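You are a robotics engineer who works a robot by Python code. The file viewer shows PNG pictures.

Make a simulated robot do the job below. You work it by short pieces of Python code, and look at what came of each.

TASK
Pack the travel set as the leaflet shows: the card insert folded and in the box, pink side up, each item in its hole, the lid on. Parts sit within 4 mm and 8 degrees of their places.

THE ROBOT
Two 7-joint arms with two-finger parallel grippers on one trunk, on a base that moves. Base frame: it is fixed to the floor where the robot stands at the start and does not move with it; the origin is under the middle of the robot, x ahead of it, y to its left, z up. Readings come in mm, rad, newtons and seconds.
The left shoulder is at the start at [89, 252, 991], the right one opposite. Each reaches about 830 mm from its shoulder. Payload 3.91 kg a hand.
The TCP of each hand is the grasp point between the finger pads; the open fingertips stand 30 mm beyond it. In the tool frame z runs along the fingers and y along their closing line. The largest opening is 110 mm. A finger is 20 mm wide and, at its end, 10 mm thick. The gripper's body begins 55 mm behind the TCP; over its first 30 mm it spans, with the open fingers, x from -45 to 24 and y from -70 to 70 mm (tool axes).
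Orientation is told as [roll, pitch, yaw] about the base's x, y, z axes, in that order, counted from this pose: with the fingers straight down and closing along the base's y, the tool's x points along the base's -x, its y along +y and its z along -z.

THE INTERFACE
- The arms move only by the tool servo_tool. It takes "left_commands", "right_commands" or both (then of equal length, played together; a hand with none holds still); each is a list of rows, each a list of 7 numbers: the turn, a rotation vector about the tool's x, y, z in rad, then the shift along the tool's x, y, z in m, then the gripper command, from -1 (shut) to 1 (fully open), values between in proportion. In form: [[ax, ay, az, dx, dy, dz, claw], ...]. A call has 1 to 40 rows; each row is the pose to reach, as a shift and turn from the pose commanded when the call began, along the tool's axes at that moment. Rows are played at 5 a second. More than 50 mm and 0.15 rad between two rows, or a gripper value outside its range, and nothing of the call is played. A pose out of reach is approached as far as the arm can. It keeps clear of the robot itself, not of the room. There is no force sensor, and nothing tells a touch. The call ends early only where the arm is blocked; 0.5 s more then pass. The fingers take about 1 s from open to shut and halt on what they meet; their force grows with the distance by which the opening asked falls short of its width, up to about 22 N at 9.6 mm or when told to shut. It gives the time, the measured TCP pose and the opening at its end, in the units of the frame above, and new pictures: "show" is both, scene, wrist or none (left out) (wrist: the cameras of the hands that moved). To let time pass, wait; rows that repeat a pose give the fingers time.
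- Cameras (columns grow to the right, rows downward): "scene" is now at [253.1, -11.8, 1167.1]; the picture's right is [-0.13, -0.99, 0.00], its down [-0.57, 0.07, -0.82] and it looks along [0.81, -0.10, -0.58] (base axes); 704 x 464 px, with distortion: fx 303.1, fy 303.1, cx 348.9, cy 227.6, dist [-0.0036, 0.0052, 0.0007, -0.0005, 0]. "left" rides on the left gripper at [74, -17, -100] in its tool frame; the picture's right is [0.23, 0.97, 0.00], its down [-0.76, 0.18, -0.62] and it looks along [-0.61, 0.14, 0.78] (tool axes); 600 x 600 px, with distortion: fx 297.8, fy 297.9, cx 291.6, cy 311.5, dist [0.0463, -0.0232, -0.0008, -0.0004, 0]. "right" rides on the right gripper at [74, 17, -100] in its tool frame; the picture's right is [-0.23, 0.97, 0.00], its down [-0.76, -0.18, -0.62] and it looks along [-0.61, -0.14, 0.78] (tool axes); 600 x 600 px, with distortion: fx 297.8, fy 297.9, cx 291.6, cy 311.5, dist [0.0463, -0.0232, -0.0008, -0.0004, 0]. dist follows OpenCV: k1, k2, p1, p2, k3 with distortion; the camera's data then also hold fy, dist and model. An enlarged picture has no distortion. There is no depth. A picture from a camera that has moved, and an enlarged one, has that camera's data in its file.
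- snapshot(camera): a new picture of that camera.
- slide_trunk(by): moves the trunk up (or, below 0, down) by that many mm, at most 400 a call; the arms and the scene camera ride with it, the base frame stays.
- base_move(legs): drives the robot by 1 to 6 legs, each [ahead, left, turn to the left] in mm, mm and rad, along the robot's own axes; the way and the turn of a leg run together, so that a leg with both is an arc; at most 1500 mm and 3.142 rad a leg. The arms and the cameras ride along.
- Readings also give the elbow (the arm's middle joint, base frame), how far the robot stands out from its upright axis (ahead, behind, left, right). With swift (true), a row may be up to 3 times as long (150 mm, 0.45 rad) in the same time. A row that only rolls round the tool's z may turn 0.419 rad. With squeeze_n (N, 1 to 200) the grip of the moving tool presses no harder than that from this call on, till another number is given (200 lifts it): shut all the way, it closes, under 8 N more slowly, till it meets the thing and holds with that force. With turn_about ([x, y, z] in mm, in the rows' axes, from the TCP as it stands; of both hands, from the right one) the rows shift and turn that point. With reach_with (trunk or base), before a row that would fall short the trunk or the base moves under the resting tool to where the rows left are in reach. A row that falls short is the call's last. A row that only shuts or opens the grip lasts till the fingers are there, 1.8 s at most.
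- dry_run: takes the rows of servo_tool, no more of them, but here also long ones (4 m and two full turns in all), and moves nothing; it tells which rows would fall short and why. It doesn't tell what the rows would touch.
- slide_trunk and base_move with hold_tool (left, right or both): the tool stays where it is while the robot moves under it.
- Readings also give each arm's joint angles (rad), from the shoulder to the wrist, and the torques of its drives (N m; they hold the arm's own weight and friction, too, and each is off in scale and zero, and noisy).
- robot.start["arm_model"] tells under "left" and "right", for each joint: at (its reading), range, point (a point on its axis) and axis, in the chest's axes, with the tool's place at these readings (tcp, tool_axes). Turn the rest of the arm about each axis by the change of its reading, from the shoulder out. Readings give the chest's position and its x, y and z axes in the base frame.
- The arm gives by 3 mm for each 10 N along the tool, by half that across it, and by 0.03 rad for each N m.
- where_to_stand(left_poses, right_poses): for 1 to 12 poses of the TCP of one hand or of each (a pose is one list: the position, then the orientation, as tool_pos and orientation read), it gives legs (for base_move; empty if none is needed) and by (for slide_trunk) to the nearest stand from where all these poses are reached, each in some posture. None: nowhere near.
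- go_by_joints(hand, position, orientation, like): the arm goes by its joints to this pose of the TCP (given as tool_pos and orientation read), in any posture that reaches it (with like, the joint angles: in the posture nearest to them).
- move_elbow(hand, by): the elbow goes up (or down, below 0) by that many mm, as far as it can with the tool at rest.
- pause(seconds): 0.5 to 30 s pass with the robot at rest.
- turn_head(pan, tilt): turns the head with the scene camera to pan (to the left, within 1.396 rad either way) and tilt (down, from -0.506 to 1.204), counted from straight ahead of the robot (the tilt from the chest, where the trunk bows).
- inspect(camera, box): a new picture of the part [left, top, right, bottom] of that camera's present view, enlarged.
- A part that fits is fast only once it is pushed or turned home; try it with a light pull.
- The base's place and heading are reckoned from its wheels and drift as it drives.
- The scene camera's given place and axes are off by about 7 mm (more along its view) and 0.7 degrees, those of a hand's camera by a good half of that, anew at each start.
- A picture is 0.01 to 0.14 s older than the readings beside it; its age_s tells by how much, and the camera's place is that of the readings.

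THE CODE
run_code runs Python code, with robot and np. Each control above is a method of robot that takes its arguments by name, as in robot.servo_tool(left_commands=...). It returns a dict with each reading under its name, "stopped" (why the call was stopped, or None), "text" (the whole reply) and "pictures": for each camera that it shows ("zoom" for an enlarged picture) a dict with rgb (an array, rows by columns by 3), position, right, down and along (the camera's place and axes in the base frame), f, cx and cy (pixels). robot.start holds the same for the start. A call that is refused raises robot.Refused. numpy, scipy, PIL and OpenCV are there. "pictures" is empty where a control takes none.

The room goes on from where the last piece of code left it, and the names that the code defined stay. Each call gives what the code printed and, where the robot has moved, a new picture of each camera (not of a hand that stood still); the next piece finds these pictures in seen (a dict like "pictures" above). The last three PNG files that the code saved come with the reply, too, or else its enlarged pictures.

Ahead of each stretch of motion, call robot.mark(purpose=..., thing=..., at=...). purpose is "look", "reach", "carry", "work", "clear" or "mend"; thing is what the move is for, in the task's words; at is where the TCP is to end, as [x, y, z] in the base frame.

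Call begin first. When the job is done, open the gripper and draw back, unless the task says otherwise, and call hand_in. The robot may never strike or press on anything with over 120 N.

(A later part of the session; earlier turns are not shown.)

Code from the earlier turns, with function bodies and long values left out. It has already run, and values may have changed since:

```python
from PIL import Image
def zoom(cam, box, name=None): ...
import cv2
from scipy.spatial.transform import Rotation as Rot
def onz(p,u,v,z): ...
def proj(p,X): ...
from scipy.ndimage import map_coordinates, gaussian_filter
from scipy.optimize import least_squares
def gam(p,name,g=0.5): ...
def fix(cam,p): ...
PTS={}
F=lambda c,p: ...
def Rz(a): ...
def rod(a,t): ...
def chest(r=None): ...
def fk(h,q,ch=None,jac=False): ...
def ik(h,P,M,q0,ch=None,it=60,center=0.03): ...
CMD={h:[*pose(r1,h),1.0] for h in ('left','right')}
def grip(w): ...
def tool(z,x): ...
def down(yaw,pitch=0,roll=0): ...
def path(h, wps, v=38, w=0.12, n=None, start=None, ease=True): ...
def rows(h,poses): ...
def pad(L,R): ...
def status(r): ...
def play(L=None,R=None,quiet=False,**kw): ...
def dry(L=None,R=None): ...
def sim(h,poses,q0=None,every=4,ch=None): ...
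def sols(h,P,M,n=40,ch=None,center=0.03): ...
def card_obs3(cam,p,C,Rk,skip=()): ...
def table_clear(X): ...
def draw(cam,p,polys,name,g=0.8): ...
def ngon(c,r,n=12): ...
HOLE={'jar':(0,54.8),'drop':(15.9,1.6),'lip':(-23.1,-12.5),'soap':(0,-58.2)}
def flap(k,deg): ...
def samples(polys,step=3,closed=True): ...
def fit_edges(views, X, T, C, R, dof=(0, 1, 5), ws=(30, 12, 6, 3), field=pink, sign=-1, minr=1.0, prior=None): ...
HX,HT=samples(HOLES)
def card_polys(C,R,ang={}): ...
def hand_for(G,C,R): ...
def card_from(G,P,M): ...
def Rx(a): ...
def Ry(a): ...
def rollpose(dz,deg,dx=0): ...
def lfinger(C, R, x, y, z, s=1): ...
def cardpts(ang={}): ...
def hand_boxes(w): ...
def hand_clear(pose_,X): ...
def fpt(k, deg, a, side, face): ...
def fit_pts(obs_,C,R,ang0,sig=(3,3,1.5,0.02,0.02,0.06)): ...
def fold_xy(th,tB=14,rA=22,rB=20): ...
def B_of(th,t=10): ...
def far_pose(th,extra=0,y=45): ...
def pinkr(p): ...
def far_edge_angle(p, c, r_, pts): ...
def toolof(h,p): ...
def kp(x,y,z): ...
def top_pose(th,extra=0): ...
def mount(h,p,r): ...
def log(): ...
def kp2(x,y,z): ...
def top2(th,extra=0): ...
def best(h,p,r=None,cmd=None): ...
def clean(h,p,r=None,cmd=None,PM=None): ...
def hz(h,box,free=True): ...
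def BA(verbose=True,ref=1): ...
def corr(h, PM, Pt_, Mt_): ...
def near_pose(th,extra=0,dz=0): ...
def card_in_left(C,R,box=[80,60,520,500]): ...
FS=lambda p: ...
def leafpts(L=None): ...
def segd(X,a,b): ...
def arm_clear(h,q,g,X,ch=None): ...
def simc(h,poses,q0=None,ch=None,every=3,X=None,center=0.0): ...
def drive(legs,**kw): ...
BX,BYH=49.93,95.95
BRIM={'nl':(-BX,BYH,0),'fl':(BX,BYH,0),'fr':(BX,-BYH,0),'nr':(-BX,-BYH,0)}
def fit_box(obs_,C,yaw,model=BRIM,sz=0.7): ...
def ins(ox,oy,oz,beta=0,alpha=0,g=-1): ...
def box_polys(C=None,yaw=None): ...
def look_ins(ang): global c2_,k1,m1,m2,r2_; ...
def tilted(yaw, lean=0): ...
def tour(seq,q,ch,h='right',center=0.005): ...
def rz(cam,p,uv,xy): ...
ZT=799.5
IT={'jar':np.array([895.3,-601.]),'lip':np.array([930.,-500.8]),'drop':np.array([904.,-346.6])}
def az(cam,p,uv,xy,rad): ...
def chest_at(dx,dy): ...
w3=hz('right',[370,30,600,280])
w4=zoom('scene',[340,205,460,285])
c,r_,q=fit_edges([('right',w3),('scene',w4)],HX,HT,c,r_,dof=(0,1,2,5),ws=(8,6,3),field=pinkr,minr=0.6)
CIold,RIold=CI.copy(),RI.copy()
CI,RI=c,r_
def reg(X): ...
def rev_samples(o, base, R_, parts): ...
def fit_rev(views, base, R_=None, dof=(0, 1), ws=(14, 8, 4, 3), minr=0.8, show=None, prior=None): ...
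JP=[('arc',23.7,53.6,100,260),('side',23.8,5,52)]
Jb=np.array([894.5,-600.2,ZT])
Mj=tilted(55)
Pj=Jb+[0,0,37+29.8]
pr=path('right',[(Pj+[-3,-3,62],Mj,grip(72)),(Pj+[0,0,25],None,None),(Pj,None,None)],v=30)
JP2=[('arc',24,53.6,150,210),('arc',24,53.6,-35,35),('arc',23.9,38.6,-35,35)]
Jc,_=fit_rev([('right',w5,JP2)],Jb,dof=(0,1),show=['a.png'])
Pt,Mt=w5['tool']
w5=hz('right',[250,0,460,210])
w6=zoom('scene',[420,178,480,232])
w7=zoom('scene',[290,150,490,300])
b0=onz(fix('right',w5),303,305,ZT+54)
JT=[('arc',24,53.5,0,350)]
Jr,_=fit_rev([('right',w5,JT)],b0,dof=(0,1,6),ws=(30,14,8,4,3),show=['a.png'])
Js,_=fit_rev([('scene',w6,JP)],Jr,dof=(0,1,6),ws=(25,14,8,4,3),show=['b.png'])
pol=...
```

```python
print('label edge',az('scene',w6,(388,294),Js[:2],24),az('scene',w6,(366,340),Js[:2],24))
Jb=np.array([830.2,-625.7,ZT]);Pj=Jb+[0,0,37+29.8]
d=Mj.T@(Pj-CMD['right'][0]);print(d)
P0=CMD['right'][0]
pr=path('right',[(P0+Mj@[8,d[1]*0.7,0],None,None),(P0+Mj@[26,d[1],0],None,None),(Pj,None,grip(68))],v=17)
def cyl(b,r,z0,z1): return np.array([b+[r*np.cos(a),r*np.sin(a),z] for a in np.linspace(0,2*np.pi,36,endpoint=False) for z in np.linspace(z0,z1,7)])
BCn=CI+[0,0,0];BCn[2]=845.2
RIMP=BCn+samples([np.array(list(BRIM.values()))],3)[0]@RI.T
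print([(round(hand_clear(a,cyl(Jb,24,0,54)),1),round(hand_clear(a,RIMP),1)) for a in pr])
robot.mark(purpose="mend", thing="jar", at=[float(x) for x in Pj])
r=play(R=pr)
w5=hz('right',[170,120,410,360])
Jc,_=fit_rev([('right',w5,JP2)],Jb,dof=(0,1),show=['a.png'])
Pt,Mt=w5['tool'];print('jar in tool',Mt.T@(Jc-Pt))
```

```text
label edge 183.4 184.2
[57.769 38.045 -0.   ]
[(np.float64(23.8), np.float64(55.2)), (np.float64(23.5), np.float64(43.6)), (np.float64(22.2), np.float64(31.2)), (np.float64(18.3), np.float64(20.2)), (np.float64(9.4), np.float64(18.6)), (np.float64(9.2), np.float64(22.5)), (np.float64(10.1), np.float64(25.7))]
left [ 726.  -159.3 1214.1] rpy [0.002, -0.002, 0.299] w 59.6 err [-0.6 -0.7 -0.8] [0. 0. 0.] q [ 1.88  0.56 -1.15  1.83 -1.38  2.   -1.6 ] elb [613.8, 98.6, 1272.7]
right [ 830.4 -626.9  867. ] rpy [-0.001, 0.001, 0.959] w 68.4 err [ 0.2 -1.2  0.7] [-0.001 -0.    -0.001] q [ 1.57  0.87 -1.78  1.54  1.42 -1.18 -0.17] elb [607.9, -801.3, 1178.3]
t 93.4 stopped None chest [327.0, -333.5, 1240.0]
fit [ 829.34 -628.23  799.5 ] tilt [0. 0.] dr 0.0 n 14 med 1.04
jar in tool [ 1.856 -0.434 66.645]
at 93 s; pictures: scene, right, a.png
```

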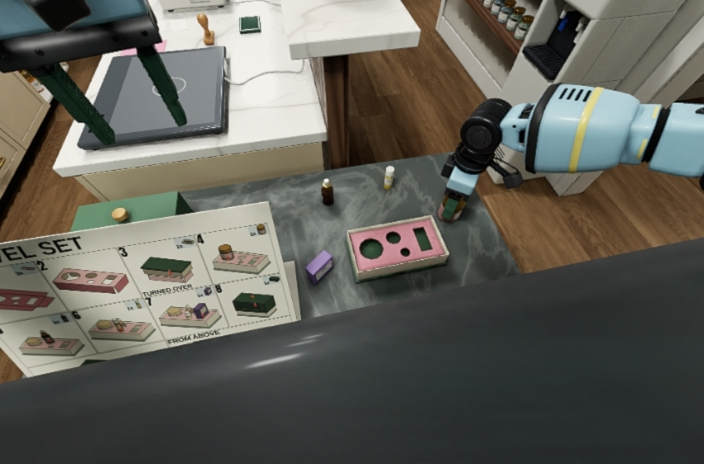

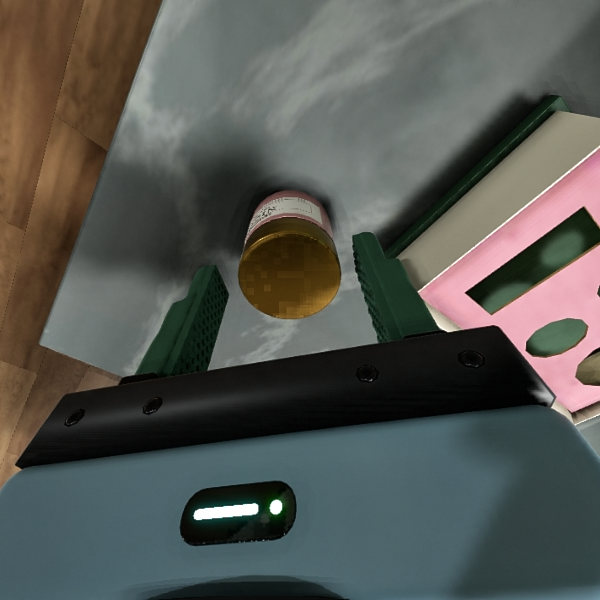

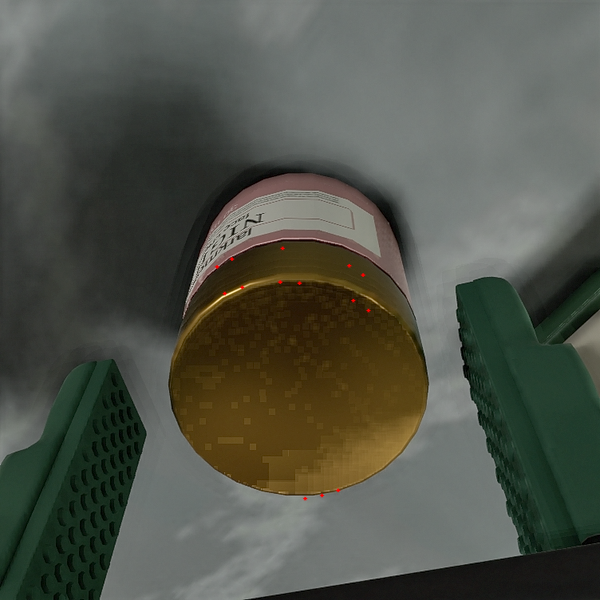

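```python
JP3=[('arc',24,53.5,85,275),('side',23.9,8,50)]
Jc,_=fit_rev([('right',w5,JP3)],Jb,dof=(0,1,2))
Pt,Mt=w5['tool'];print('jar in tool',Mt.T@(Jc-Pt))
def unwrap(cam,p,base,R_,rad,z0,z1,a0,a1,name):
    A,Z=np.meshgrid(np.radians(np.arange(a0,a1,0.2)),np.arange(z1,z0,-rad*np.radians(0.2)))
    U=proj(fix(cam,p),base+np.c_[rad*np.cos(A.ravel()),rad*np.sin(A.ravel()),Z.ravel()]@R_.T).astype(np.float32)
    im=cv2.remap((255*(p['rgb']/255.)**0.7).astype(np.uint8),U[:,0].reshape(A.shape),U[:,1].reshape(A.shape),cv2.INTER_CUBIC)
    for a in range(int(np.ceil(a0/10)*10),int(a1),10):
        x=int((a-a0)/0.2);cv2.line(im,(x,0),(x,12),(255,0,0));cv2.putText(im,str(a),(x-14,26),0,0.4,(255,0,0))
    Image.fromarray(im).save(name)
robot.mark(purpose="reach", thing="jar", at=[float(x) for x in Pj])
r=play(R=[[CMD['right'][0],CMD['right'][1],-1.0]])
w5=hz('right',[210,170,370,330],False)
Jc,_=fit_rev([('right',w5,[('arc',24,53.5,125,235),('arc',24,53.5,-60,60),('side',23.9,8,36)])],Jc,dof=(0,1),show=['a.png'])
Pt,Mt=w5['tool'];print('jar in tool',Mt.T@(Jc-Pt))
unwrap('right',w5,Jc,np.eye(3),24,0,42,165,305,'b.png')
```

```text
fit [ 825.66 -627.84  801.17] tilt [0. 0.] dr 0.0 n 45 med 0.54
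jar in tool [ 3.652  2.802 64.97 ]
left [ 726.  -159.4 1214.2] rpy [0.003, -0.002, 0.299] w 59.6 err [-0.6 -0.8 -0.7] [0.001 0.001 0.   ] q [ 1.88  0.56 -1.15  1.83 -1.38  2.   -1.6 ] elb [613.8, 98.6, 1272.7]
right [ 830.3 -627.   867. ] rpy [-0.001, 0.001, 0.959] w 47.0 err [ 0.1 -1.3  0.7] [-0.001 -0.    -0.001] q [ 1.57  0.87 -1.78  1.54  1.42 -1.18 -0.17] elb [607.9, -801.3, 1178.3]
t 94.5 stopped None chest [326.9, -333.5, 1240.0]
fit [ 827.84 -628.77  801.17] tilt [0. 0.] dr 0.0 n 31 med 0.9
jar in tool [ 2.726  0.543 64.866]
at 95 s; pictures: scene, right, a.png, b.png
```

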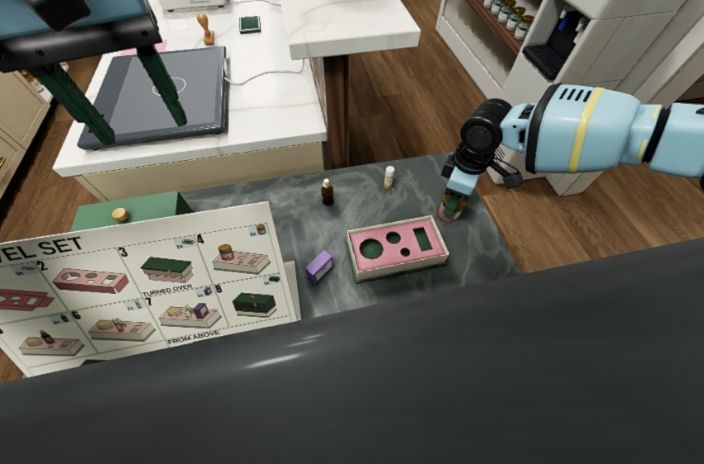

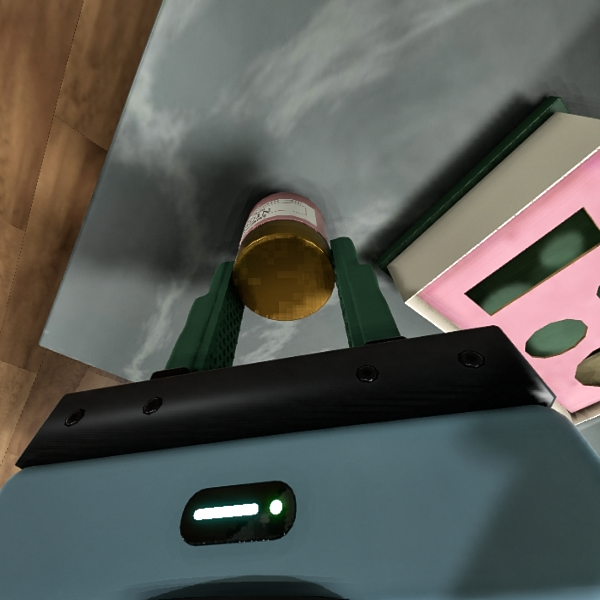

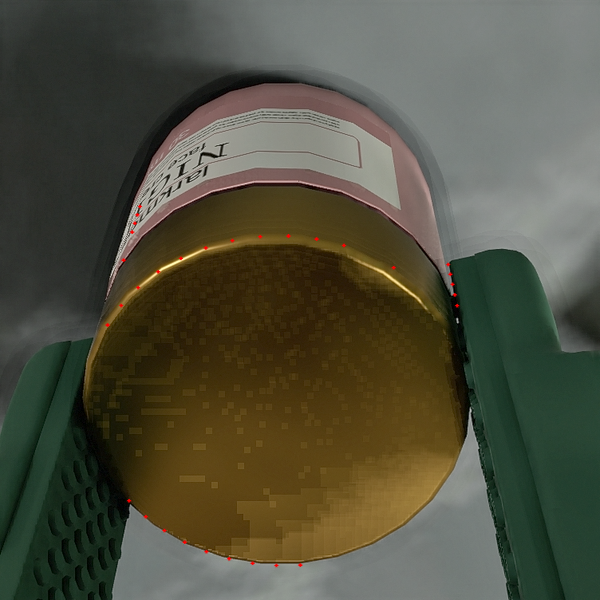

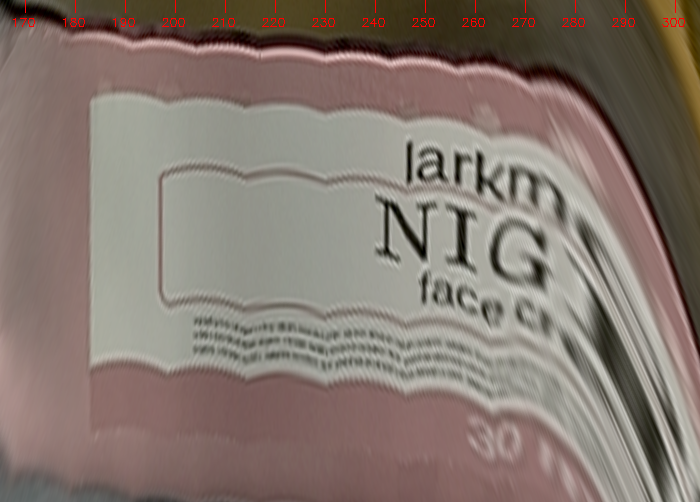

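```python
CI[2]=839.6
def hole(k): return CI+RI@np.r_[HOLE[k],0]
GJ=np.array([2.7,0.0,66.6])
Mj2=tilted(-30)
Ph=hole('jar')+[0,0,8]-Mj2@GJ
P0=CMD['right'][0]
pr=path('right',[(P0+[0,0,45],tilted(48),-1),(P0+[-12,22,74],tilted(35),None),(Ph+[12,-30,24],tilted(-18),None),(Ph,Mj2,None)],v=30,w=0.13)
simc('right',pr,every=5);dry(R=pr)
print([round(min(np.linalg.norm(RIMP-x,axis=1).min() for x in cyl(a[0]+a[1]@GJ,24,0,54)),1) for a in pr])
robot.mark(purpose="carry", thing="jar", at=[float(x) for x in Ph-[0,0,40]])
r=play(R=pr)
x1=hz('right',[200,130,380,330]);gam(x1,'a.png',0.75)
x2=zoom('scene',[345,205,405,270]);gam(x2,'b.png',0.8)
```

```text
right 0 [ 830. -626.  875.] [ 1.58  0.88 -1.77  1.56  1.43 -1.2  -0.16] e 0.0 elb [ 607. -806. 1179.] clear [320. 308.]
right 5 [ 803. -572.  940.] [ 1.68  0.88 -1.72  1.77  1.44 -1.35  0.6 ] e 0.0 elb [ 613. -804. 1202.] clear [268. 255.]
right 10 [ 756. -461.  938.] [ 1.64  0.66 -1.7   1.89  1.38 -1.4   1.58] e 0.0 elb [ 652. -745. 1187.] clear [151. 132.]
right 13 [ 741. -423.  914.] [ 1.58  0.56 -1.71  1.86  1.32 -1.39  1.93] e 0.0 elb [ 664. -715. 1168.] clear [106.  84.]
dry: every row is in reach
[np.float64(47.0), np.float64(47.0), np.float64(44.6), np.float64(37.8), np.float64(29.5), np.float64(28.4), np.float64(28.3), np.float64(28.1), np.float64(27.7), np.float64(28.2), np.float64(30.2), np.float64(29.3), np.float64(23.1), np.float64(17.4)]
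left [ 726.  -159.3 1214.2] rpy [0.003, -0.002, 0.299] w 59.6 err [-0.6 -0.7 -0.7] [0.001 0.001 0.   ] q [ 1.88  0.56 -1.15  1.83 -1.38  2.   -1.6 ] elb [613.8, 98.6, 1272.7]
right [ 741.  -421.3  914.2] rpy [-0.002, 0.003, -0.522] w 47.0 err [-0.2  1.6  0. ] [-0.     0.004  0.002] q [ 1.58  0.56 -1.7   1.86  1.32 -1.39  1.93] elb [663.7, -713.7, 1166.6]
t 97.7 stopped None chest [327.1, -333.4, 1240.0]
at 98 s; pictures: scene, right, a.png, b.png
```

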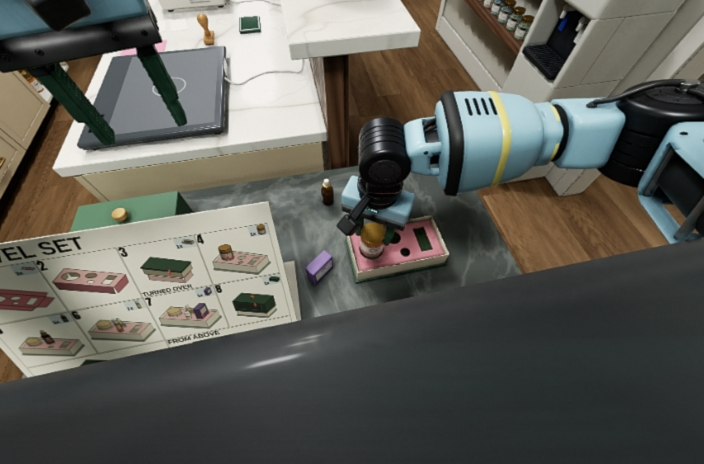

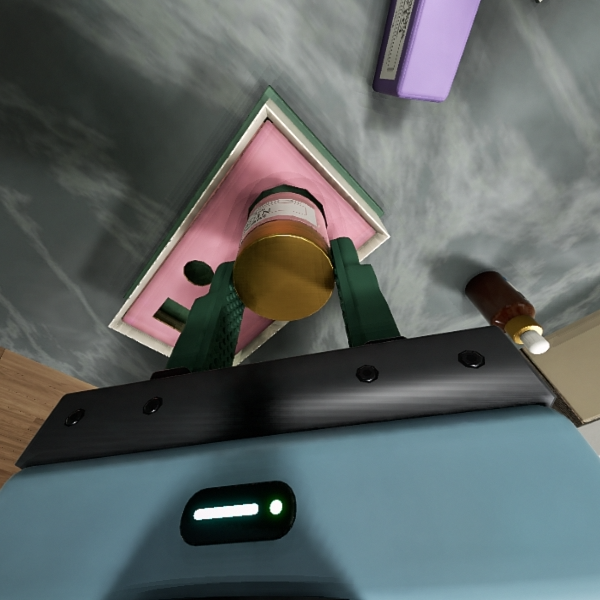

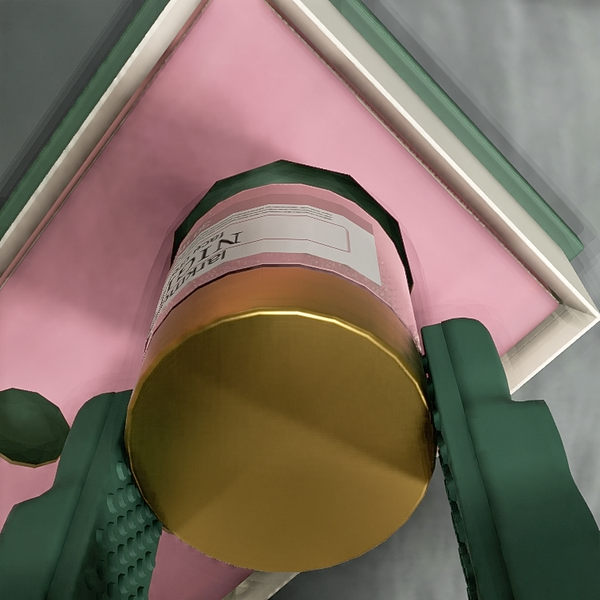

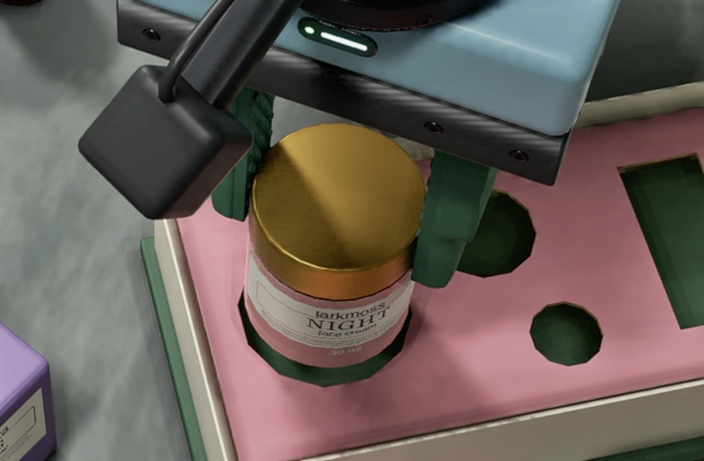

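```python
def visible(o,W,cyls,hands,margin=2.0):
    s=np.linspace(0.01,1,160)[None,:,None];D=np.linalg.norm(o-W,axis=1)[:,None,None];Pts=W[:,None,:]+(o-W)[:,None,:]/D*np.minimum(D-20,230)*s;hit=np.zeros(len(W),bool)
    for b,r_,z0,z1 in cyls:
        Y=Pts-b;hit|=((np.hypot(Y[...,0],Y[...,1])<r_+margin)&(Y[...,2]>z0-margin)&(Y[...,2]<z1+margin)).any(1)
    for P_,M_,w,cam in hands:
        Y=(Pts-P_)@M_
        for i,(a,b) in enumerate(hand_boxes(w)):
            if i==1 and not cam: continue
            if i==0: a,b=(-45,-72,-130),(26,72,-55)
            hit|=((Y>np.array(a)-margin)&(Y<np.array(b)+margin)).all(2).any(1)
    return ~hit
RIMX,RIMT=samples([np.array([[-BX,-BYH,5.6],[BX,-BYH,5.6],[BX,BYH,5.6],[-BX,BYH,5.6]])],5)
def fit_insert(cam,pics,cyls,hand,dof=range(6),ws=(14,8,4,3),show=None):
    # pose of the insert as this camera sees it: hole edges (pink falls inwards) and the box rim's outer edge
    C,R_=CI.copy(),RI.copy();dof=list(dof);o=fix(cam,pics[0])['position']
    hv=visible(o,C+HX@R_.T,cyls,[hand]);rv=visible(o,C+RIMX@R_.T,cyls,[hand])
    sets=[(p,pinkr(p),HX[hv],HT[hv],-1,0.6) for p in pics]+[(p,gaussian_filter(255*(p['rgb'].astype(float).mean(2)/255)**0.8,0.7),RIMX[rv],RIMT[rv],1,1.0) for p in pics]
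    for w in ws:
        data=[]
        for p,Fi,X,T,sg,minr in sets:
            q=fix(cam,p);Wd=C+X@R_.T;U=proj(q,Wd);t=proj(q,Wd+T@R_.T*0.5)-U;t/=np.linalg.norm(t,axis=1)[:,None];n=np.c_[t[:,1],-t[:,0]]
            s=np.arange(-w,w+.01,0.5);Pp=U[:,None,:]+s[None,:,None]*n[:,None,:]
            ok=(Pp.min((1,2))>1)&(Pp[...,0].max(1)<Fi.shape[1]-2)&(Pp[...,1].max(1)<Fi.shape[0]-2)
            g=np.gradient(map_coordinates(Fi,[Pp[...,1],Pp[...,0]],order=1),axis=1)*sg
            i=g.argmax(1);gm=g.max(1);ok&=(gm>minr)&(i>0)&(i<len(s)-1)
            wt=np.maximum(g-0.5*gm[:,None],0)*(np.abs(s[None]-s[i][:,None])<=2);off=(wt*s).sum(1)/(wt.sum(1)+1e-9)
            if ok.any(): data.append((q,X[ok],(U+off[:,None]*n)[ok],n[ok]))
        def upd(x):
            d=np.zeros(6);d[dof]=x;return C+d[:3],Rot.from_rotvec(d[3:]/100).as_matrix()@R_
        def res(x):
            c,r_=upd(x);return np.r_[np.concatenate([((proj(q,c+Xi@r_.T)-U)*n).sum(1) for q,Xi,U,n in data]),(c-CI)/1.5*2,Rot.from_matrix(r_@RI.T).as_rotvec()/0.003*2]
        s=least_squares(res,np.zeros(len(dof)),loss='cauchy',f_scale=max(1.0,w/4));C,R_=upd(s.x)
    print(cam,'insert shift',np.round(C-CI,2),np.round(Rot.from_matrix(R_@RI.T).as_rotvec(),4),'n',len(s.fun),'med',round(float(np.median(np.abs(s.fun))),2))
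    if show:
        im=(255*(pics[0]['rgb']/255.)**0.75).astype(np.uint8).copy()
        for u in proj(fix(cam,pics[0]),C+np.vstack([HX[hv],RIMX[rv]])@R_.T): cv2.circle(im,tuple(np.round(u*16).astype(int)),18,(0,255,255),-1,cv2.LINE_AA,4)
        Image.fromarray(im).save(show)
    return C,R_
def moved(p,C,R_):
    # the same picture with its camera moved so that the insert is at (CI,RI)
    D=RI@R_.T;q=dict(p);q['position']=CI+D@(np.array(p['position'])-C)
    for k in ('right','down','along'): q[k]=D@np.array(p[k])
    if 'tool' in p: q['tool']=(CI+D@(p['tool'][0]-C),D@p['tool'][1])
    return q
x3=hz('right',[90,70,410,390]);x4=zoom('scene',[340,205,460,290])
Pt,Mt=x1['tool'];Jn=Pt+Mt@GJ;cy=[(Jn,24,0,55)]
Cr,Rr=fit_insert('right',[x3,x1],cy,(Pt,Mt,47,False),show='a.png');Cs_,Rs_=fit_insert('scene',[x4,x2],cy,(Pt,Mt,47,True))
X1,X2=moved(x1,Cr,Rr),moved(x2,Cs_,Rs_)
Jn=X1['tool'][0]+X1['tool'][1]@GJ;print('expected',Jn-hole('jar'))
PR_=[('arc',24,54.5,128,232),('arc',23.9,38.8,-55,55),('arc',23.2,0.9,-62,62),('side',24,12,36)]
PS_=[('arc',24,54.5,135,225),('arc',23.9,38.8,-55,55),('arc',23.2,0.9,-62,62),('side',24,6,36)]
Jf,Rf=fit_rev([('right',X1,PR_),('scene',X2,PS_)],Jn,dof=(0,1,2,3,4),ws=(8,5,3),show=['b.png','c.png'])
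print('jar - hole',Jf-hole('jar'),'in tool',X1['tool'][1].T@(Jf-X1['tool'][0]))
```

```text
right insert shift [ 0.1   0.63 -0.6 ] [-0.001 -0.001  0.001] n 146 med 0.24
scene insert shift [-0.44  0.44  0.18] [-0.005 -0.    -0.004] n 230 med 0.22
expected [-0.109  0.404  8.55 ]
fit [ 737.58 -420.46  848.03] tilt [1.32 1.45] dr 0.0 n 111 med 0.54
jar - hole [-1.257  1.087  8.429] in tool [ 4.035  0.018 66.724]
at 98 s; pictures: a.png, b.png, c.png
```

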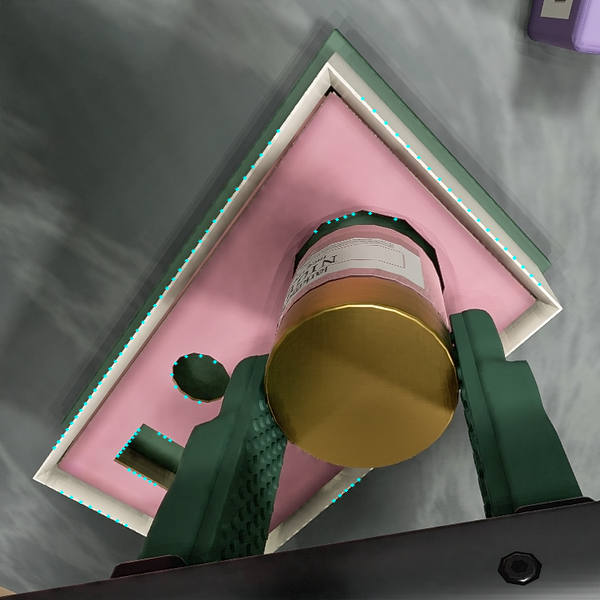

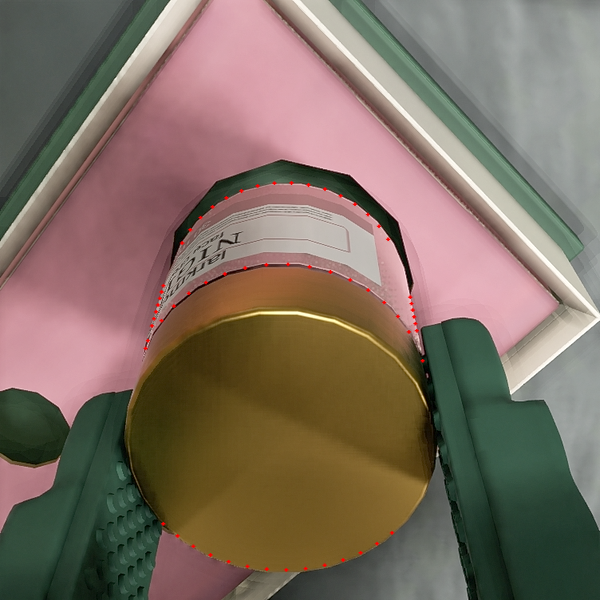

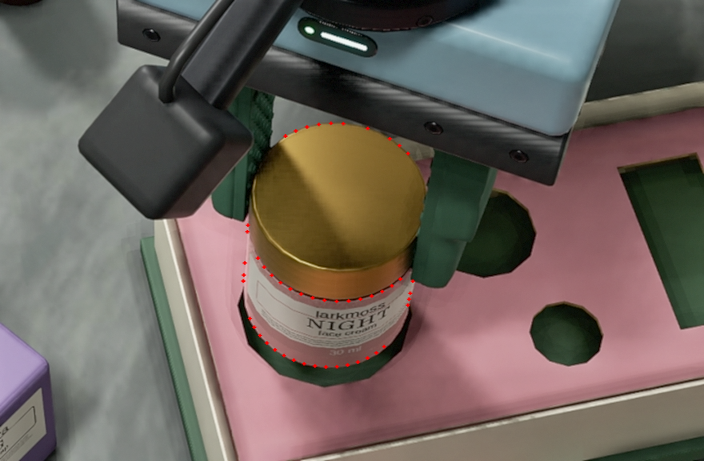

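```python
GJ=np.array([3.2,0,66.7])
def rel_now(G,key,cy_,w,box=[90,70,410,390]):
    x=hz('right',box);Pt,Mt=x['tool'];b=Pt+Mt@G
    Cr,Rr=fit_insert('right',[x],[(b,*cy_)]+PLACED,(Pt,Mt,w,False));X=moved(x,Cr,Rr)
    d=X['tool'][0]+X['tool'][1]@G-hole(key);print('item - hole',d);return d,X
PLACED=[]
d=X1['tool'][0]+X1['tool'][1]@GJ-hole('jar');print(d)
P1=CMD['right'][0]-[d[0],d[1],0]
r=play(R=path('right',[(P1+[0,0,-5],None,None),(P1+[0,0,-d[2]-4],None,None)],v=4));print(r['right_joint torques'])
d,X=rel_now(GJ,'jar',(24,0,55),47)
x1=hz('right',[200,130,380,330]);gam(x1,'a.png',0.75)
x2=zoom('scene',[345,205,405,270]);gam(x2,'b.png',0.8)
```

```text
[-0.542  0.654  8.451]
left [ 726.  -159.4 1214.1] rpy [0.003, -0.002, 0.299] w 59.6 err [-0.6 -0.8 -0.8] [0.001 0.001 0.   ] q [ 1.88  0.56 -1.15  1.83 -1.38  2.   -1.6 ] elb [613.8, 98.6, 1272.7]
right [ 739.9 -422.5  902.1] rpy [-0.002, 0.005, -0.52] w 47.0 err [-1.8  1.1  0.4] [0.001 0.005 0.004] q [ 1.56  0.56 -1.71  1.84  1.3  -1.37  1.92] elb [662.3, -715.9, 1158.6]
t 99.2 stopped None chest [327.0, -333.6, 1240.0]
[15.73, 0.63, 5.41, 1.83, -0.13, -0.15, -0.1]
right insert shift [-0.6   0.21 -0.16] [-0.    -0.     0.001] n 93 med 0.16
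item - hole [-0.494  0.313 -4.468]
at 99 s; pictures: scene, right, a.png, b.png
```

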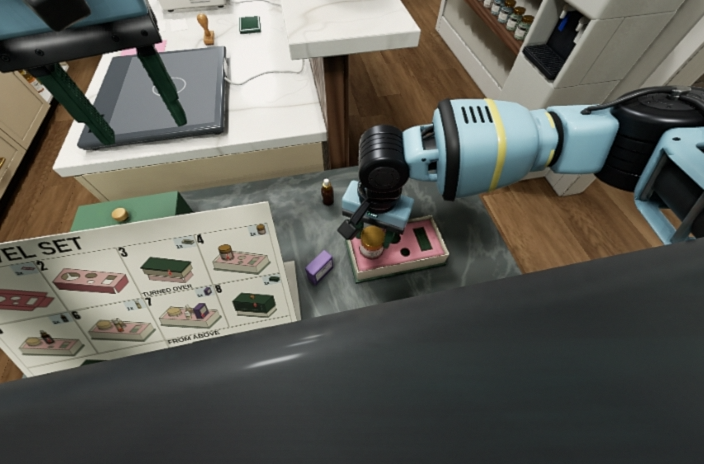

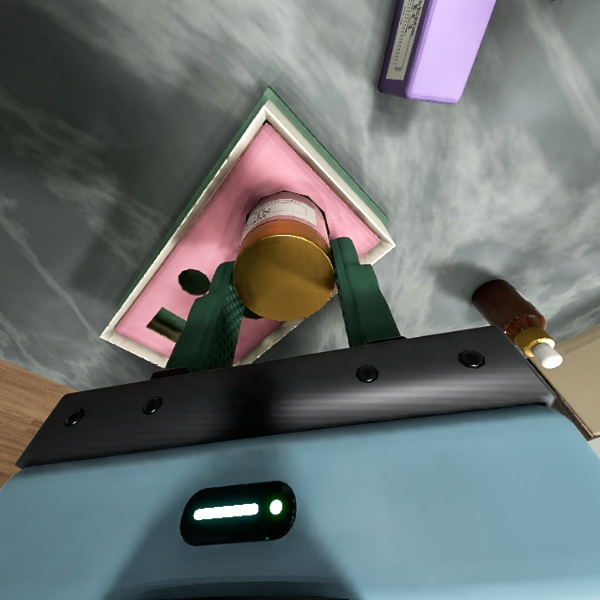

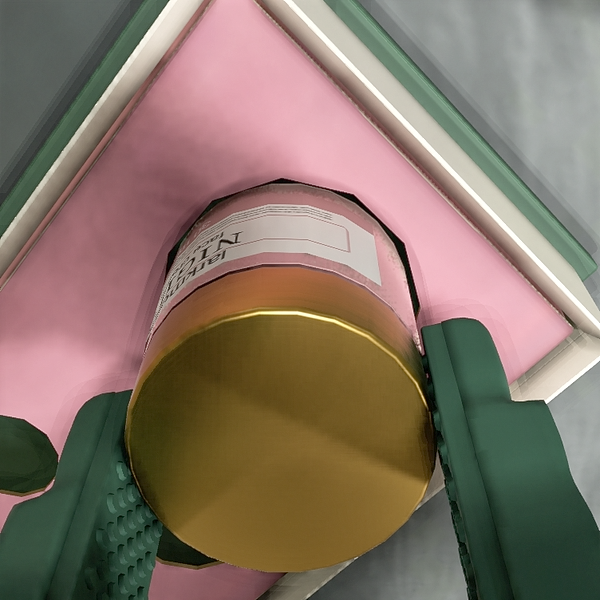

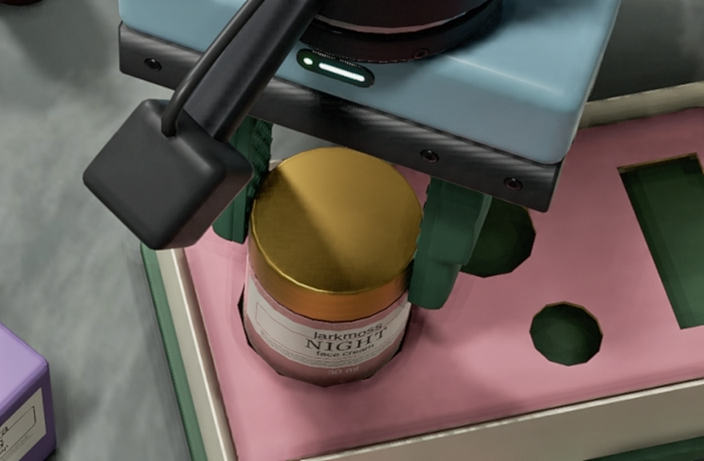

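```python
P1=CMD['right'][0]-[d[0]*0.6,d[1]*0.6,32+d[2]+0.3]
r=play(R=path('right',[(P1,None,None)],v=8));print(r['right_joint torques'])
d,X=rel_now(GJ,'jar',(24,0,55),47,[60,60,420,420])
y1=hz('right',[480,280,600,400]);y2=zoom('scene',[305,170,350,212]);y3=hz('left',[80,140,180,240])
DP=[('side',14.7,4,42),('side',9.25,53,62),('side',5.6,66,74)]
b0=reg(np.r_[IT['drop'],ZT]);b0[2]=ZT;print(b0)
for c,p in (('right',y1),('scene',y2),('left',y3)): fit_rev([(c,p,DP+[('arc',14.4,0.6,-60,60)])],b0,ws=(20,12,6,3))
Db,_=fit_rev([('right',y1,DP),('scene',y2,DP),('left',y3,DP)],b0,ws=(20,12,6,3),show=['a.png','b.png','c.png'])
```

```text
left [ 726.  -159.4 1214.2] rpy [0.003, -0.002, 0.299] w 59.6 err [-0.6 -0.8 -0.7] [0.001 0.001 0.   ] q [ 1.88  0.56 -1.15  1.83 -1.38  2.   -1.6 ] elb [613.8, 98.6, 1272.7]
right [ 742.2 -422.8  874.8] rpy [-0.002, 0.003, -0.52] w 47.0 err [0.2 0.9 0.9] [-0.     0.004  0.004] q [ 1.52  0.54 -1.75  1.8   1.26 -1.32  1.91] elb [658.0, -708.4, 1149.6]
t 100.6 stopped None chest [327.0, -333.6, 1240.0]
[15.22, 0.5, 5.11, 1.6, -0.09, -0.13, -0.19]
right insert shift [-0.29 -0.18 -0.45] [ 0.    -0.     0.001] n 83 med 0.15
item - hole [  0.273   0.125 -31.771]
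[ 905.508 -345.244  799.5  ]
fit [ 903.91 -345.34  799.5 ] tilt [0. 0.] dr 0.0 n 62 med 0.82
fit [ 904.76 -345.09  799.5 ] tilt [0. 0.] dr 0.0 n 64 med 0.78
fit [ 905.56 -345.05  799.5 ] tilt [0. 0.] dr 0.0 n 71 med 0.77
fit [ 905.48 -345.07  799.5 ] tilt [0. 0.] dr 0.0 n 139 med 1.0
at 101 s; pictures: scene, right, a.png, b.png, c.png
```

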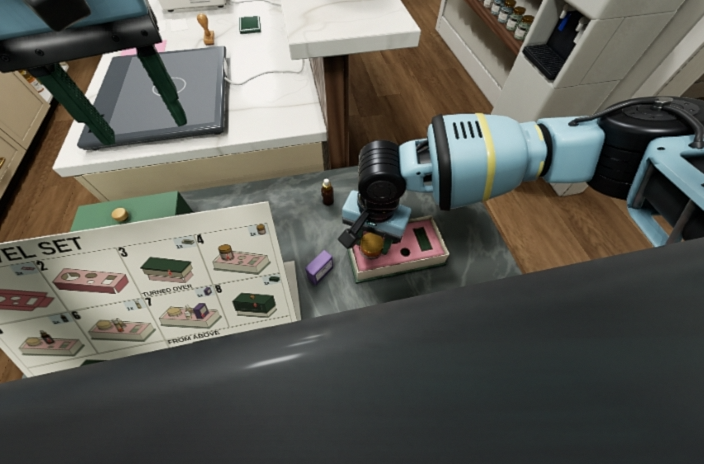

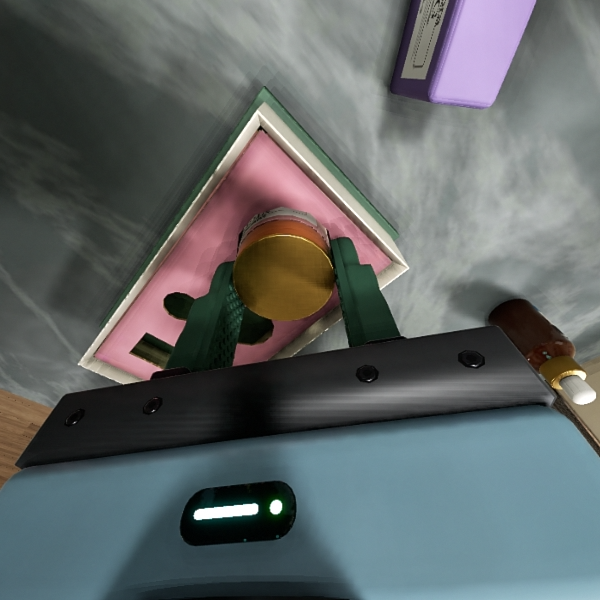

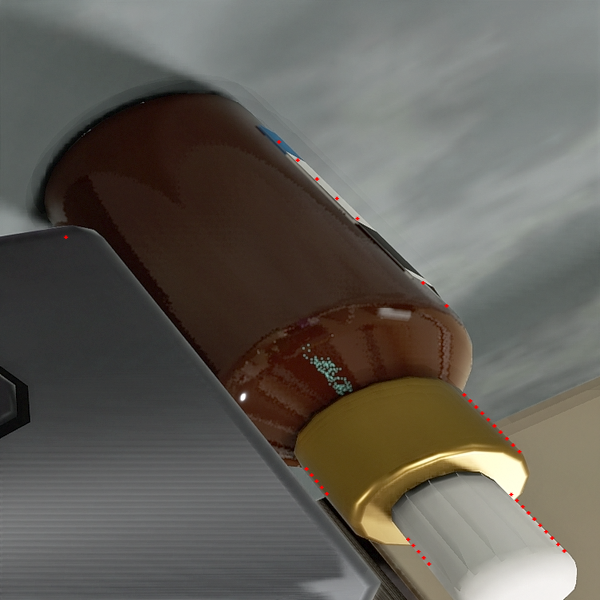

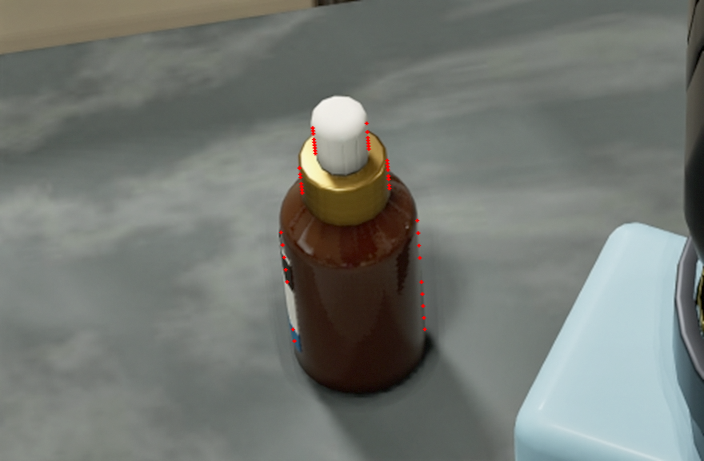

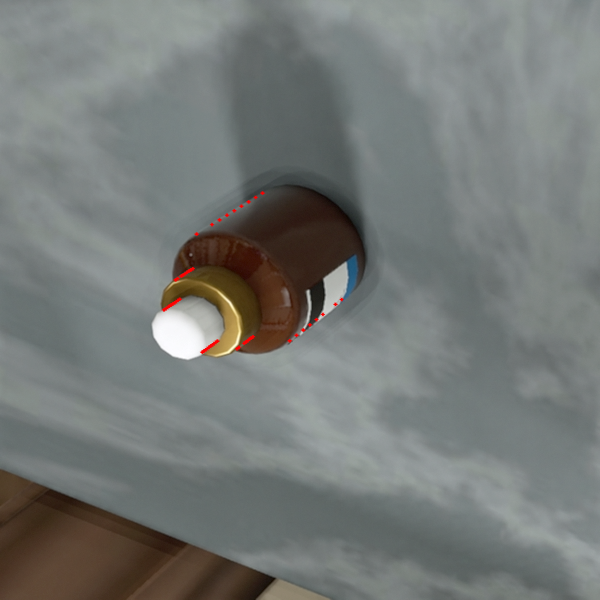

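```python
print('label edge',az('left',y3,(330,270),Db[:2],14.7),az('right',y1,(320,190),Db[:2],14.7))
Db=np.array([904.9,-345.1,ZT]);Md=tilted(-75);Pd=Db+[0,0,53+29.8]
P0,M0=CMD['right'][:2]
pr0=[[P0,M0,grip(58)]]
pr=path('right',[(P0+[0,0,28],None,None),(P0+[50,20,62],tilted(-42),grip(52)),(Pd+[-12,-5,48],tilted(-72),grip(42)),(Pd+[0,0,34],Md,grip(40))],v=32,start=pr0[-1])
simc('right',pr,every=4);dry(R=pr0+pr)
PLACED=[(hole('jar')-[0,0,32],24,0,55)]
robot.mark(purpose="clear", thing="jar", at=[float(x) for x in P0+[0,0,28]])
r=play(R=pr0,quiet=True)
robot.mark(purpose="reach", thing="dropper bottle", at=[float(x) for x in Pd])
r=play(R=pr)
y1=hz('right',[220,150,360,290]);y2=zoom('scene',[305,160,360,212])
Dc,_=fit_rev([('right',y1,DP+[('arc',14.4,0.6,-60,60)])],Db,ws=(20,12,6,3),show=['a.png'])
Pt,Mt=y1['tool'];print('in tool',Mt.T@(Dc-Pt))
x2=zoom('scene',[340,205,460,290]);gam(x2,'b.png',0.85)
```

```text
label edge 117.8 117.2
right 0 [ 742. -424.  883.] [ 1.54  0.55 -1.74  1.82  1.27 -1.34  1.92] e 0.0 elb [ 662. -711. 1153.] clear [103.  85.]
right 4 [ 817. -391.  936.] [ 1.62  0.4  -1.64  1.53  1.41 -1.42  2.07] e 0.0 elb [ 683. -665. 1175.] clear [113.  70.]
right 8 [ 900. -347.  923.] [ 1.6   0.11 -1.6   0.94  1.44 -1.41  2.2 ] e 0.0 elb [ 691. -568. 1167.] clear [140. 126.]
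right 9 [ 905. -345.  916.] [ 1.59  0.08 -1.6   0.88  1.43 -1.4   2.19] e 0.0 elb [ 689. -559. 1163.] clear [138. 133.]
dry: every row is in reach
left [ 725.9 -159.4 1214.2] rpy [0.003, -0.002, 0.299] w 59.6 err [-0.7 -0.8 -0.7] [0.001 0.001 0.   ] q [ 1.87  0.56 -1.15  1.82 -1.38  2.   -1.6 ] elb [608.5, 94.6, 1275.1]
right [ 903.3 -344.3  916.1] rpy [-0.004, -0.003, -1.307] w 40.2 err [-1.6  0.8 -0.2] [-0.004  0.003  0.002] q [ 1.58  0.08 -1.59  0.87  1.43 -1.4   2.18] elb [687.2, -555.5, 1161.4]
t 103.6 stopped None chest [325.7, -334.4, 1240.7]
fit [ 906.64 -346.86  799.5 ] tilt [0. 0.] dr 0.0 n 53 med 0.73
in tool [ -2.791   1.851 116.55 ]
at 104 s; pictures: scene, right, a.png, b.png
```

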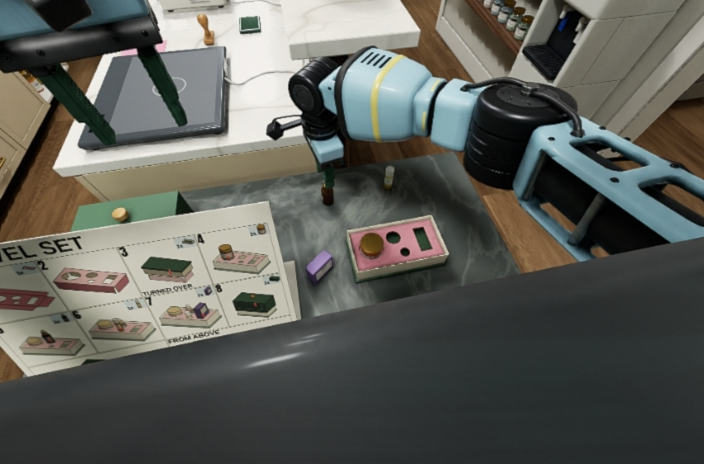

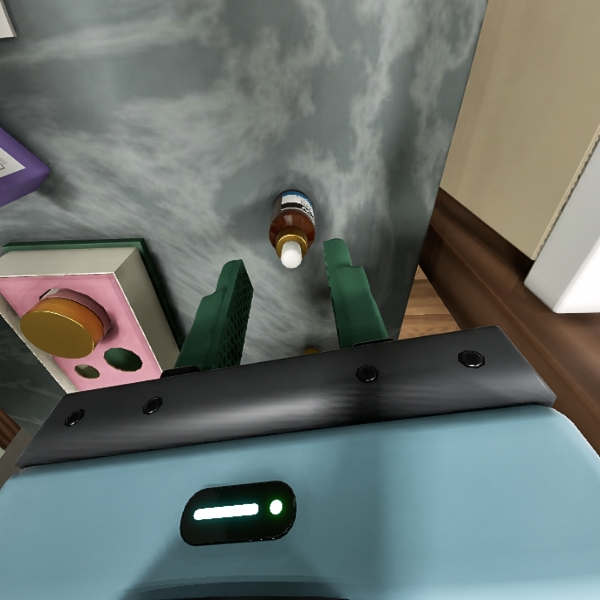

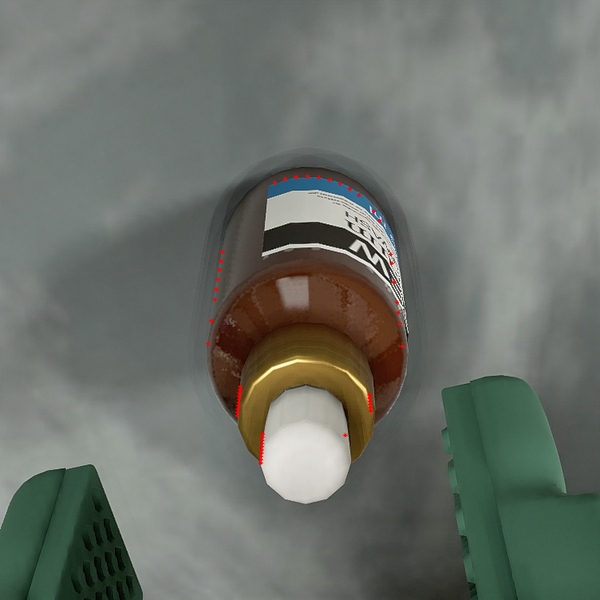

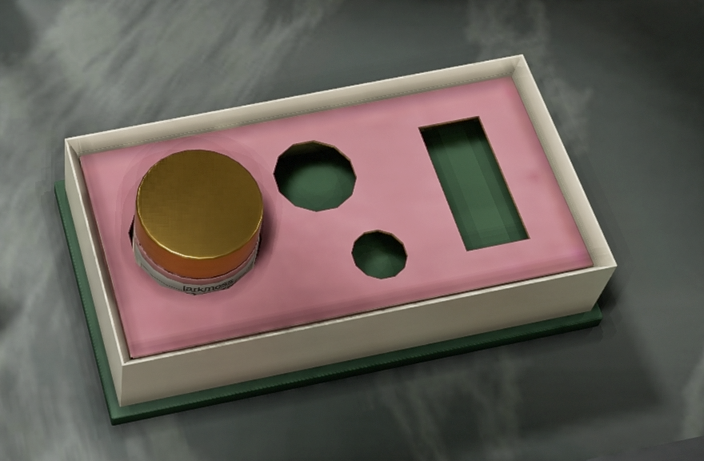

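```python
print(onz(fix('right',y1),306,462,ZT+77.3))
DP2=[('arc',9.25,63,95,130),('arc',9.25,63,230,265),('side',9.25,54,62),('arc',14.7,45,85,125),('arc',14.7,45,235,275),('arc',14.3,0.6,-50,50),('arc',5.2,77,120,240)]
b0=onz(fix('right',y1),306,462,ZT+77.3);b0[2]=ZT
Dc,_=fit_rev([('right',y1,DP2)],b0,dof=(0,1,2),ws=(6,4,3),show=['a.png'])
print('in tool',Mt.T@(Dc-Pt))
unwrap('right',y1,Dc,np.eye(3),14.7,0,46,25,175,'b.png')
gam(y2,'c.png',0.8)
```

```text
[ 906.953 -344.491  876.8  ]
fit [ 906.83 -344.68  800.74] tilt [0. 0.] dr 0.0 n 70 med 0.58
in tool [ -0.745   2.604 115.304]
at 104 s; pictures: a.png, b.png, c.png
```

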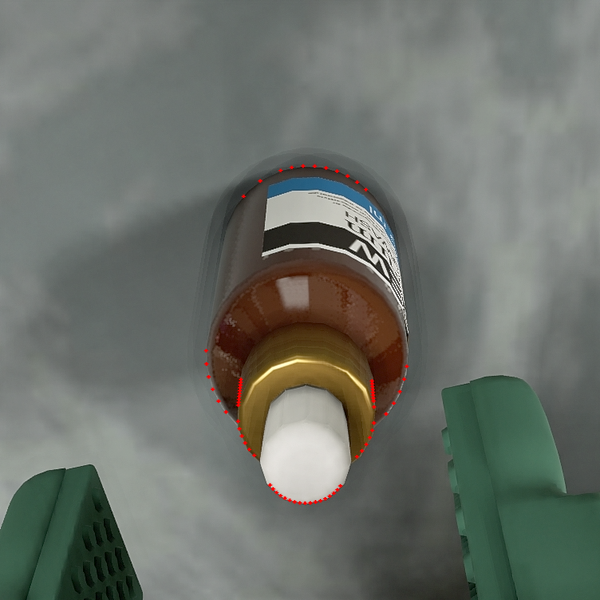

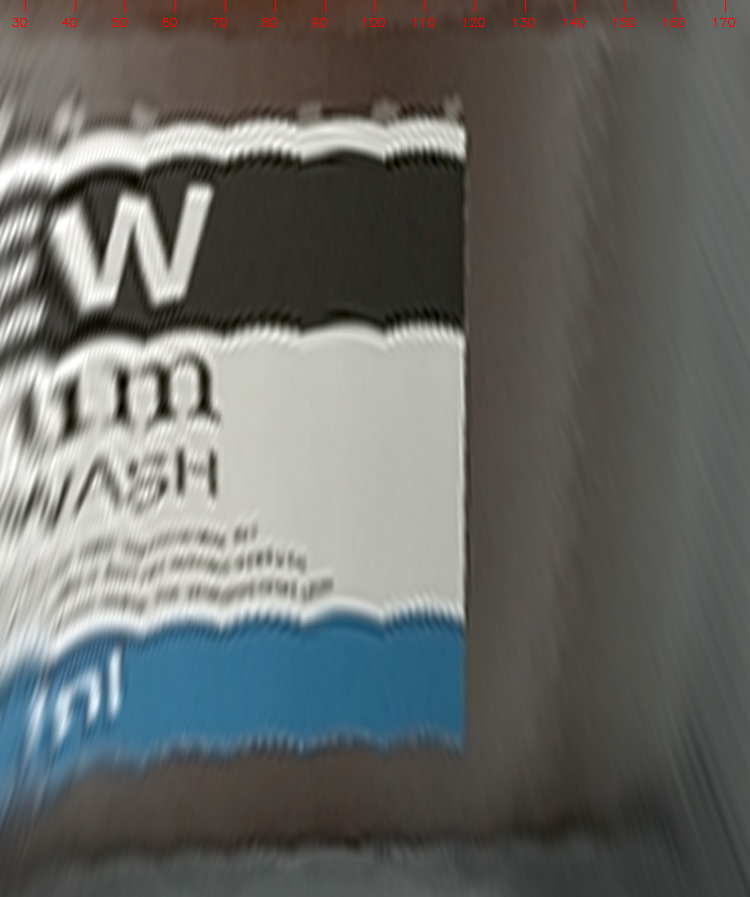

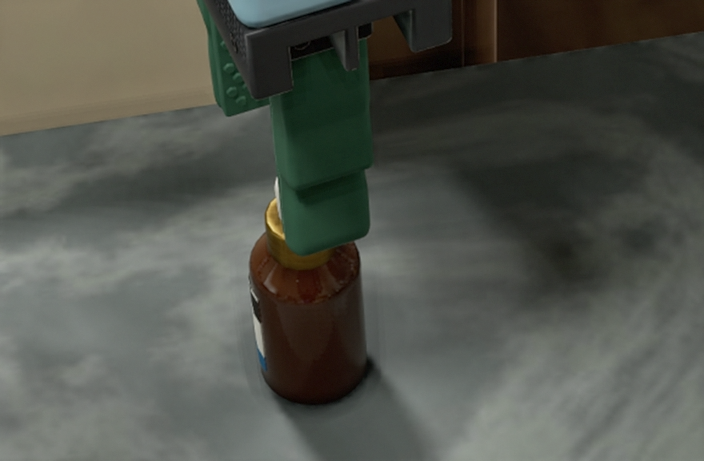

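```python
P1=CMD['right'][0]+Md@np.array([-0.9,2.5,0]);P2=P1-[0,0,33]
robot.mark(purpose="reach", thing="dropper bottle", at=[float(x) for x in P2])
r=play(R=path('right',[(P1-[0,0,12],None,grip(36)),(P2,None,grip(30))],v=12))
y1=hz('right',[220,170,360,320]);Pt,Mt=y1['tool']
Dc2,_=fit_rev([('right',y1,DP2)],Pt+Mt@[0,0,82.8],dof=(0,1,2),ws=(10,6,4,3),show=['a.png']);d=Mt.T@(Dc2-Pt);print('in tool',d)
if abs(d[0])<3 and abs(d[1])<2.5:
    r=play(R=[[CMD['right'][0],CMD['right'][1],-1.0]])
    y1=hz('right',[220,170,360,320],False);Pt,Mt=y1['tool']
    DP3=[('arc',9.25,63,-50,50),('arc',14.7,45,85,105),('arc',14.7,45,255,275),('arc',14.3,0.6,-50,50),('arc',5.2,77,120,240)]
    Dc2,_=fit_rev([('right',y1,DP3)],Pt+Mt@[d[0],0,d[2]],dof=(0,1,2),ws=(6,4,3),show=['b.png']);d=Mt.T@(Dc2-Pt);print('in tool',d)
    y2=zoom('scene',[305,160,360,212]);gam(y2,'c.png',0.8)
```

```text
left [ 725.9 -159.4 1214.2] rpy [0.002, -0.002, 0.299] w 59.6 err [-0.7 -0.8 -0.7] [0. 0. 0.] q [ 1.87  0.56 -1.15  1.82 -1.38  2.   -1.6 ] elb [608.5, 94.6, 1275.1]
right [ 906.4 -344.2  883.5] rpy [-0.004, -0.001, -1.309] w 30.1 err [-1.1  1.1  0.2] [-0.002  0.004 -0.   ] q [ 1.52  0.03 -1.59  0.76  1.4  -1.35  2.13] elb [680.7, -544.1, 1146.4]
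t 105.1 stopped None chest [325.7, -334.4, 1240.7]
fit [ 906.17 -344.13  800.34] tilt [0. 0.] dr 0.0 n 70 med 0.69
in tool [ 0.724 -0.806 82.759]
left [ 726.  -159.4 1214.1] rpy [0.003, -0.002, 0.299] w 59.6 err [-0.6 -0.8 -0.8] [0.001 0.001 0.   ] q [ 1.87  0.56 -1.15  1.82 -1.38  2.   -1.6 ] elb [608.5, 94.6, 1275.1]
right [ 906.4 -344.2  883.4] rpy [-0.004, -0.001, -1.307] w 17.8 err [-1.1  1.1  0.1] [-0.002  0.004  0.002] q [ 1.52  0.03 -1.59  0.76  1.4  -1.35  2.13] elb [680.7, -544.1, 1146.4]
t 106.0 stopped None chest [325.8, -334.4, 1240.7]
fit [ 906.43 -344.9   797.69] tilt [0. 0.] dr 0.0 n 37 med 1.0
in tool [-0.51  -0.743 85.174]
at 106 s; pictures: scene, right, a.png, b.png, c.png
```

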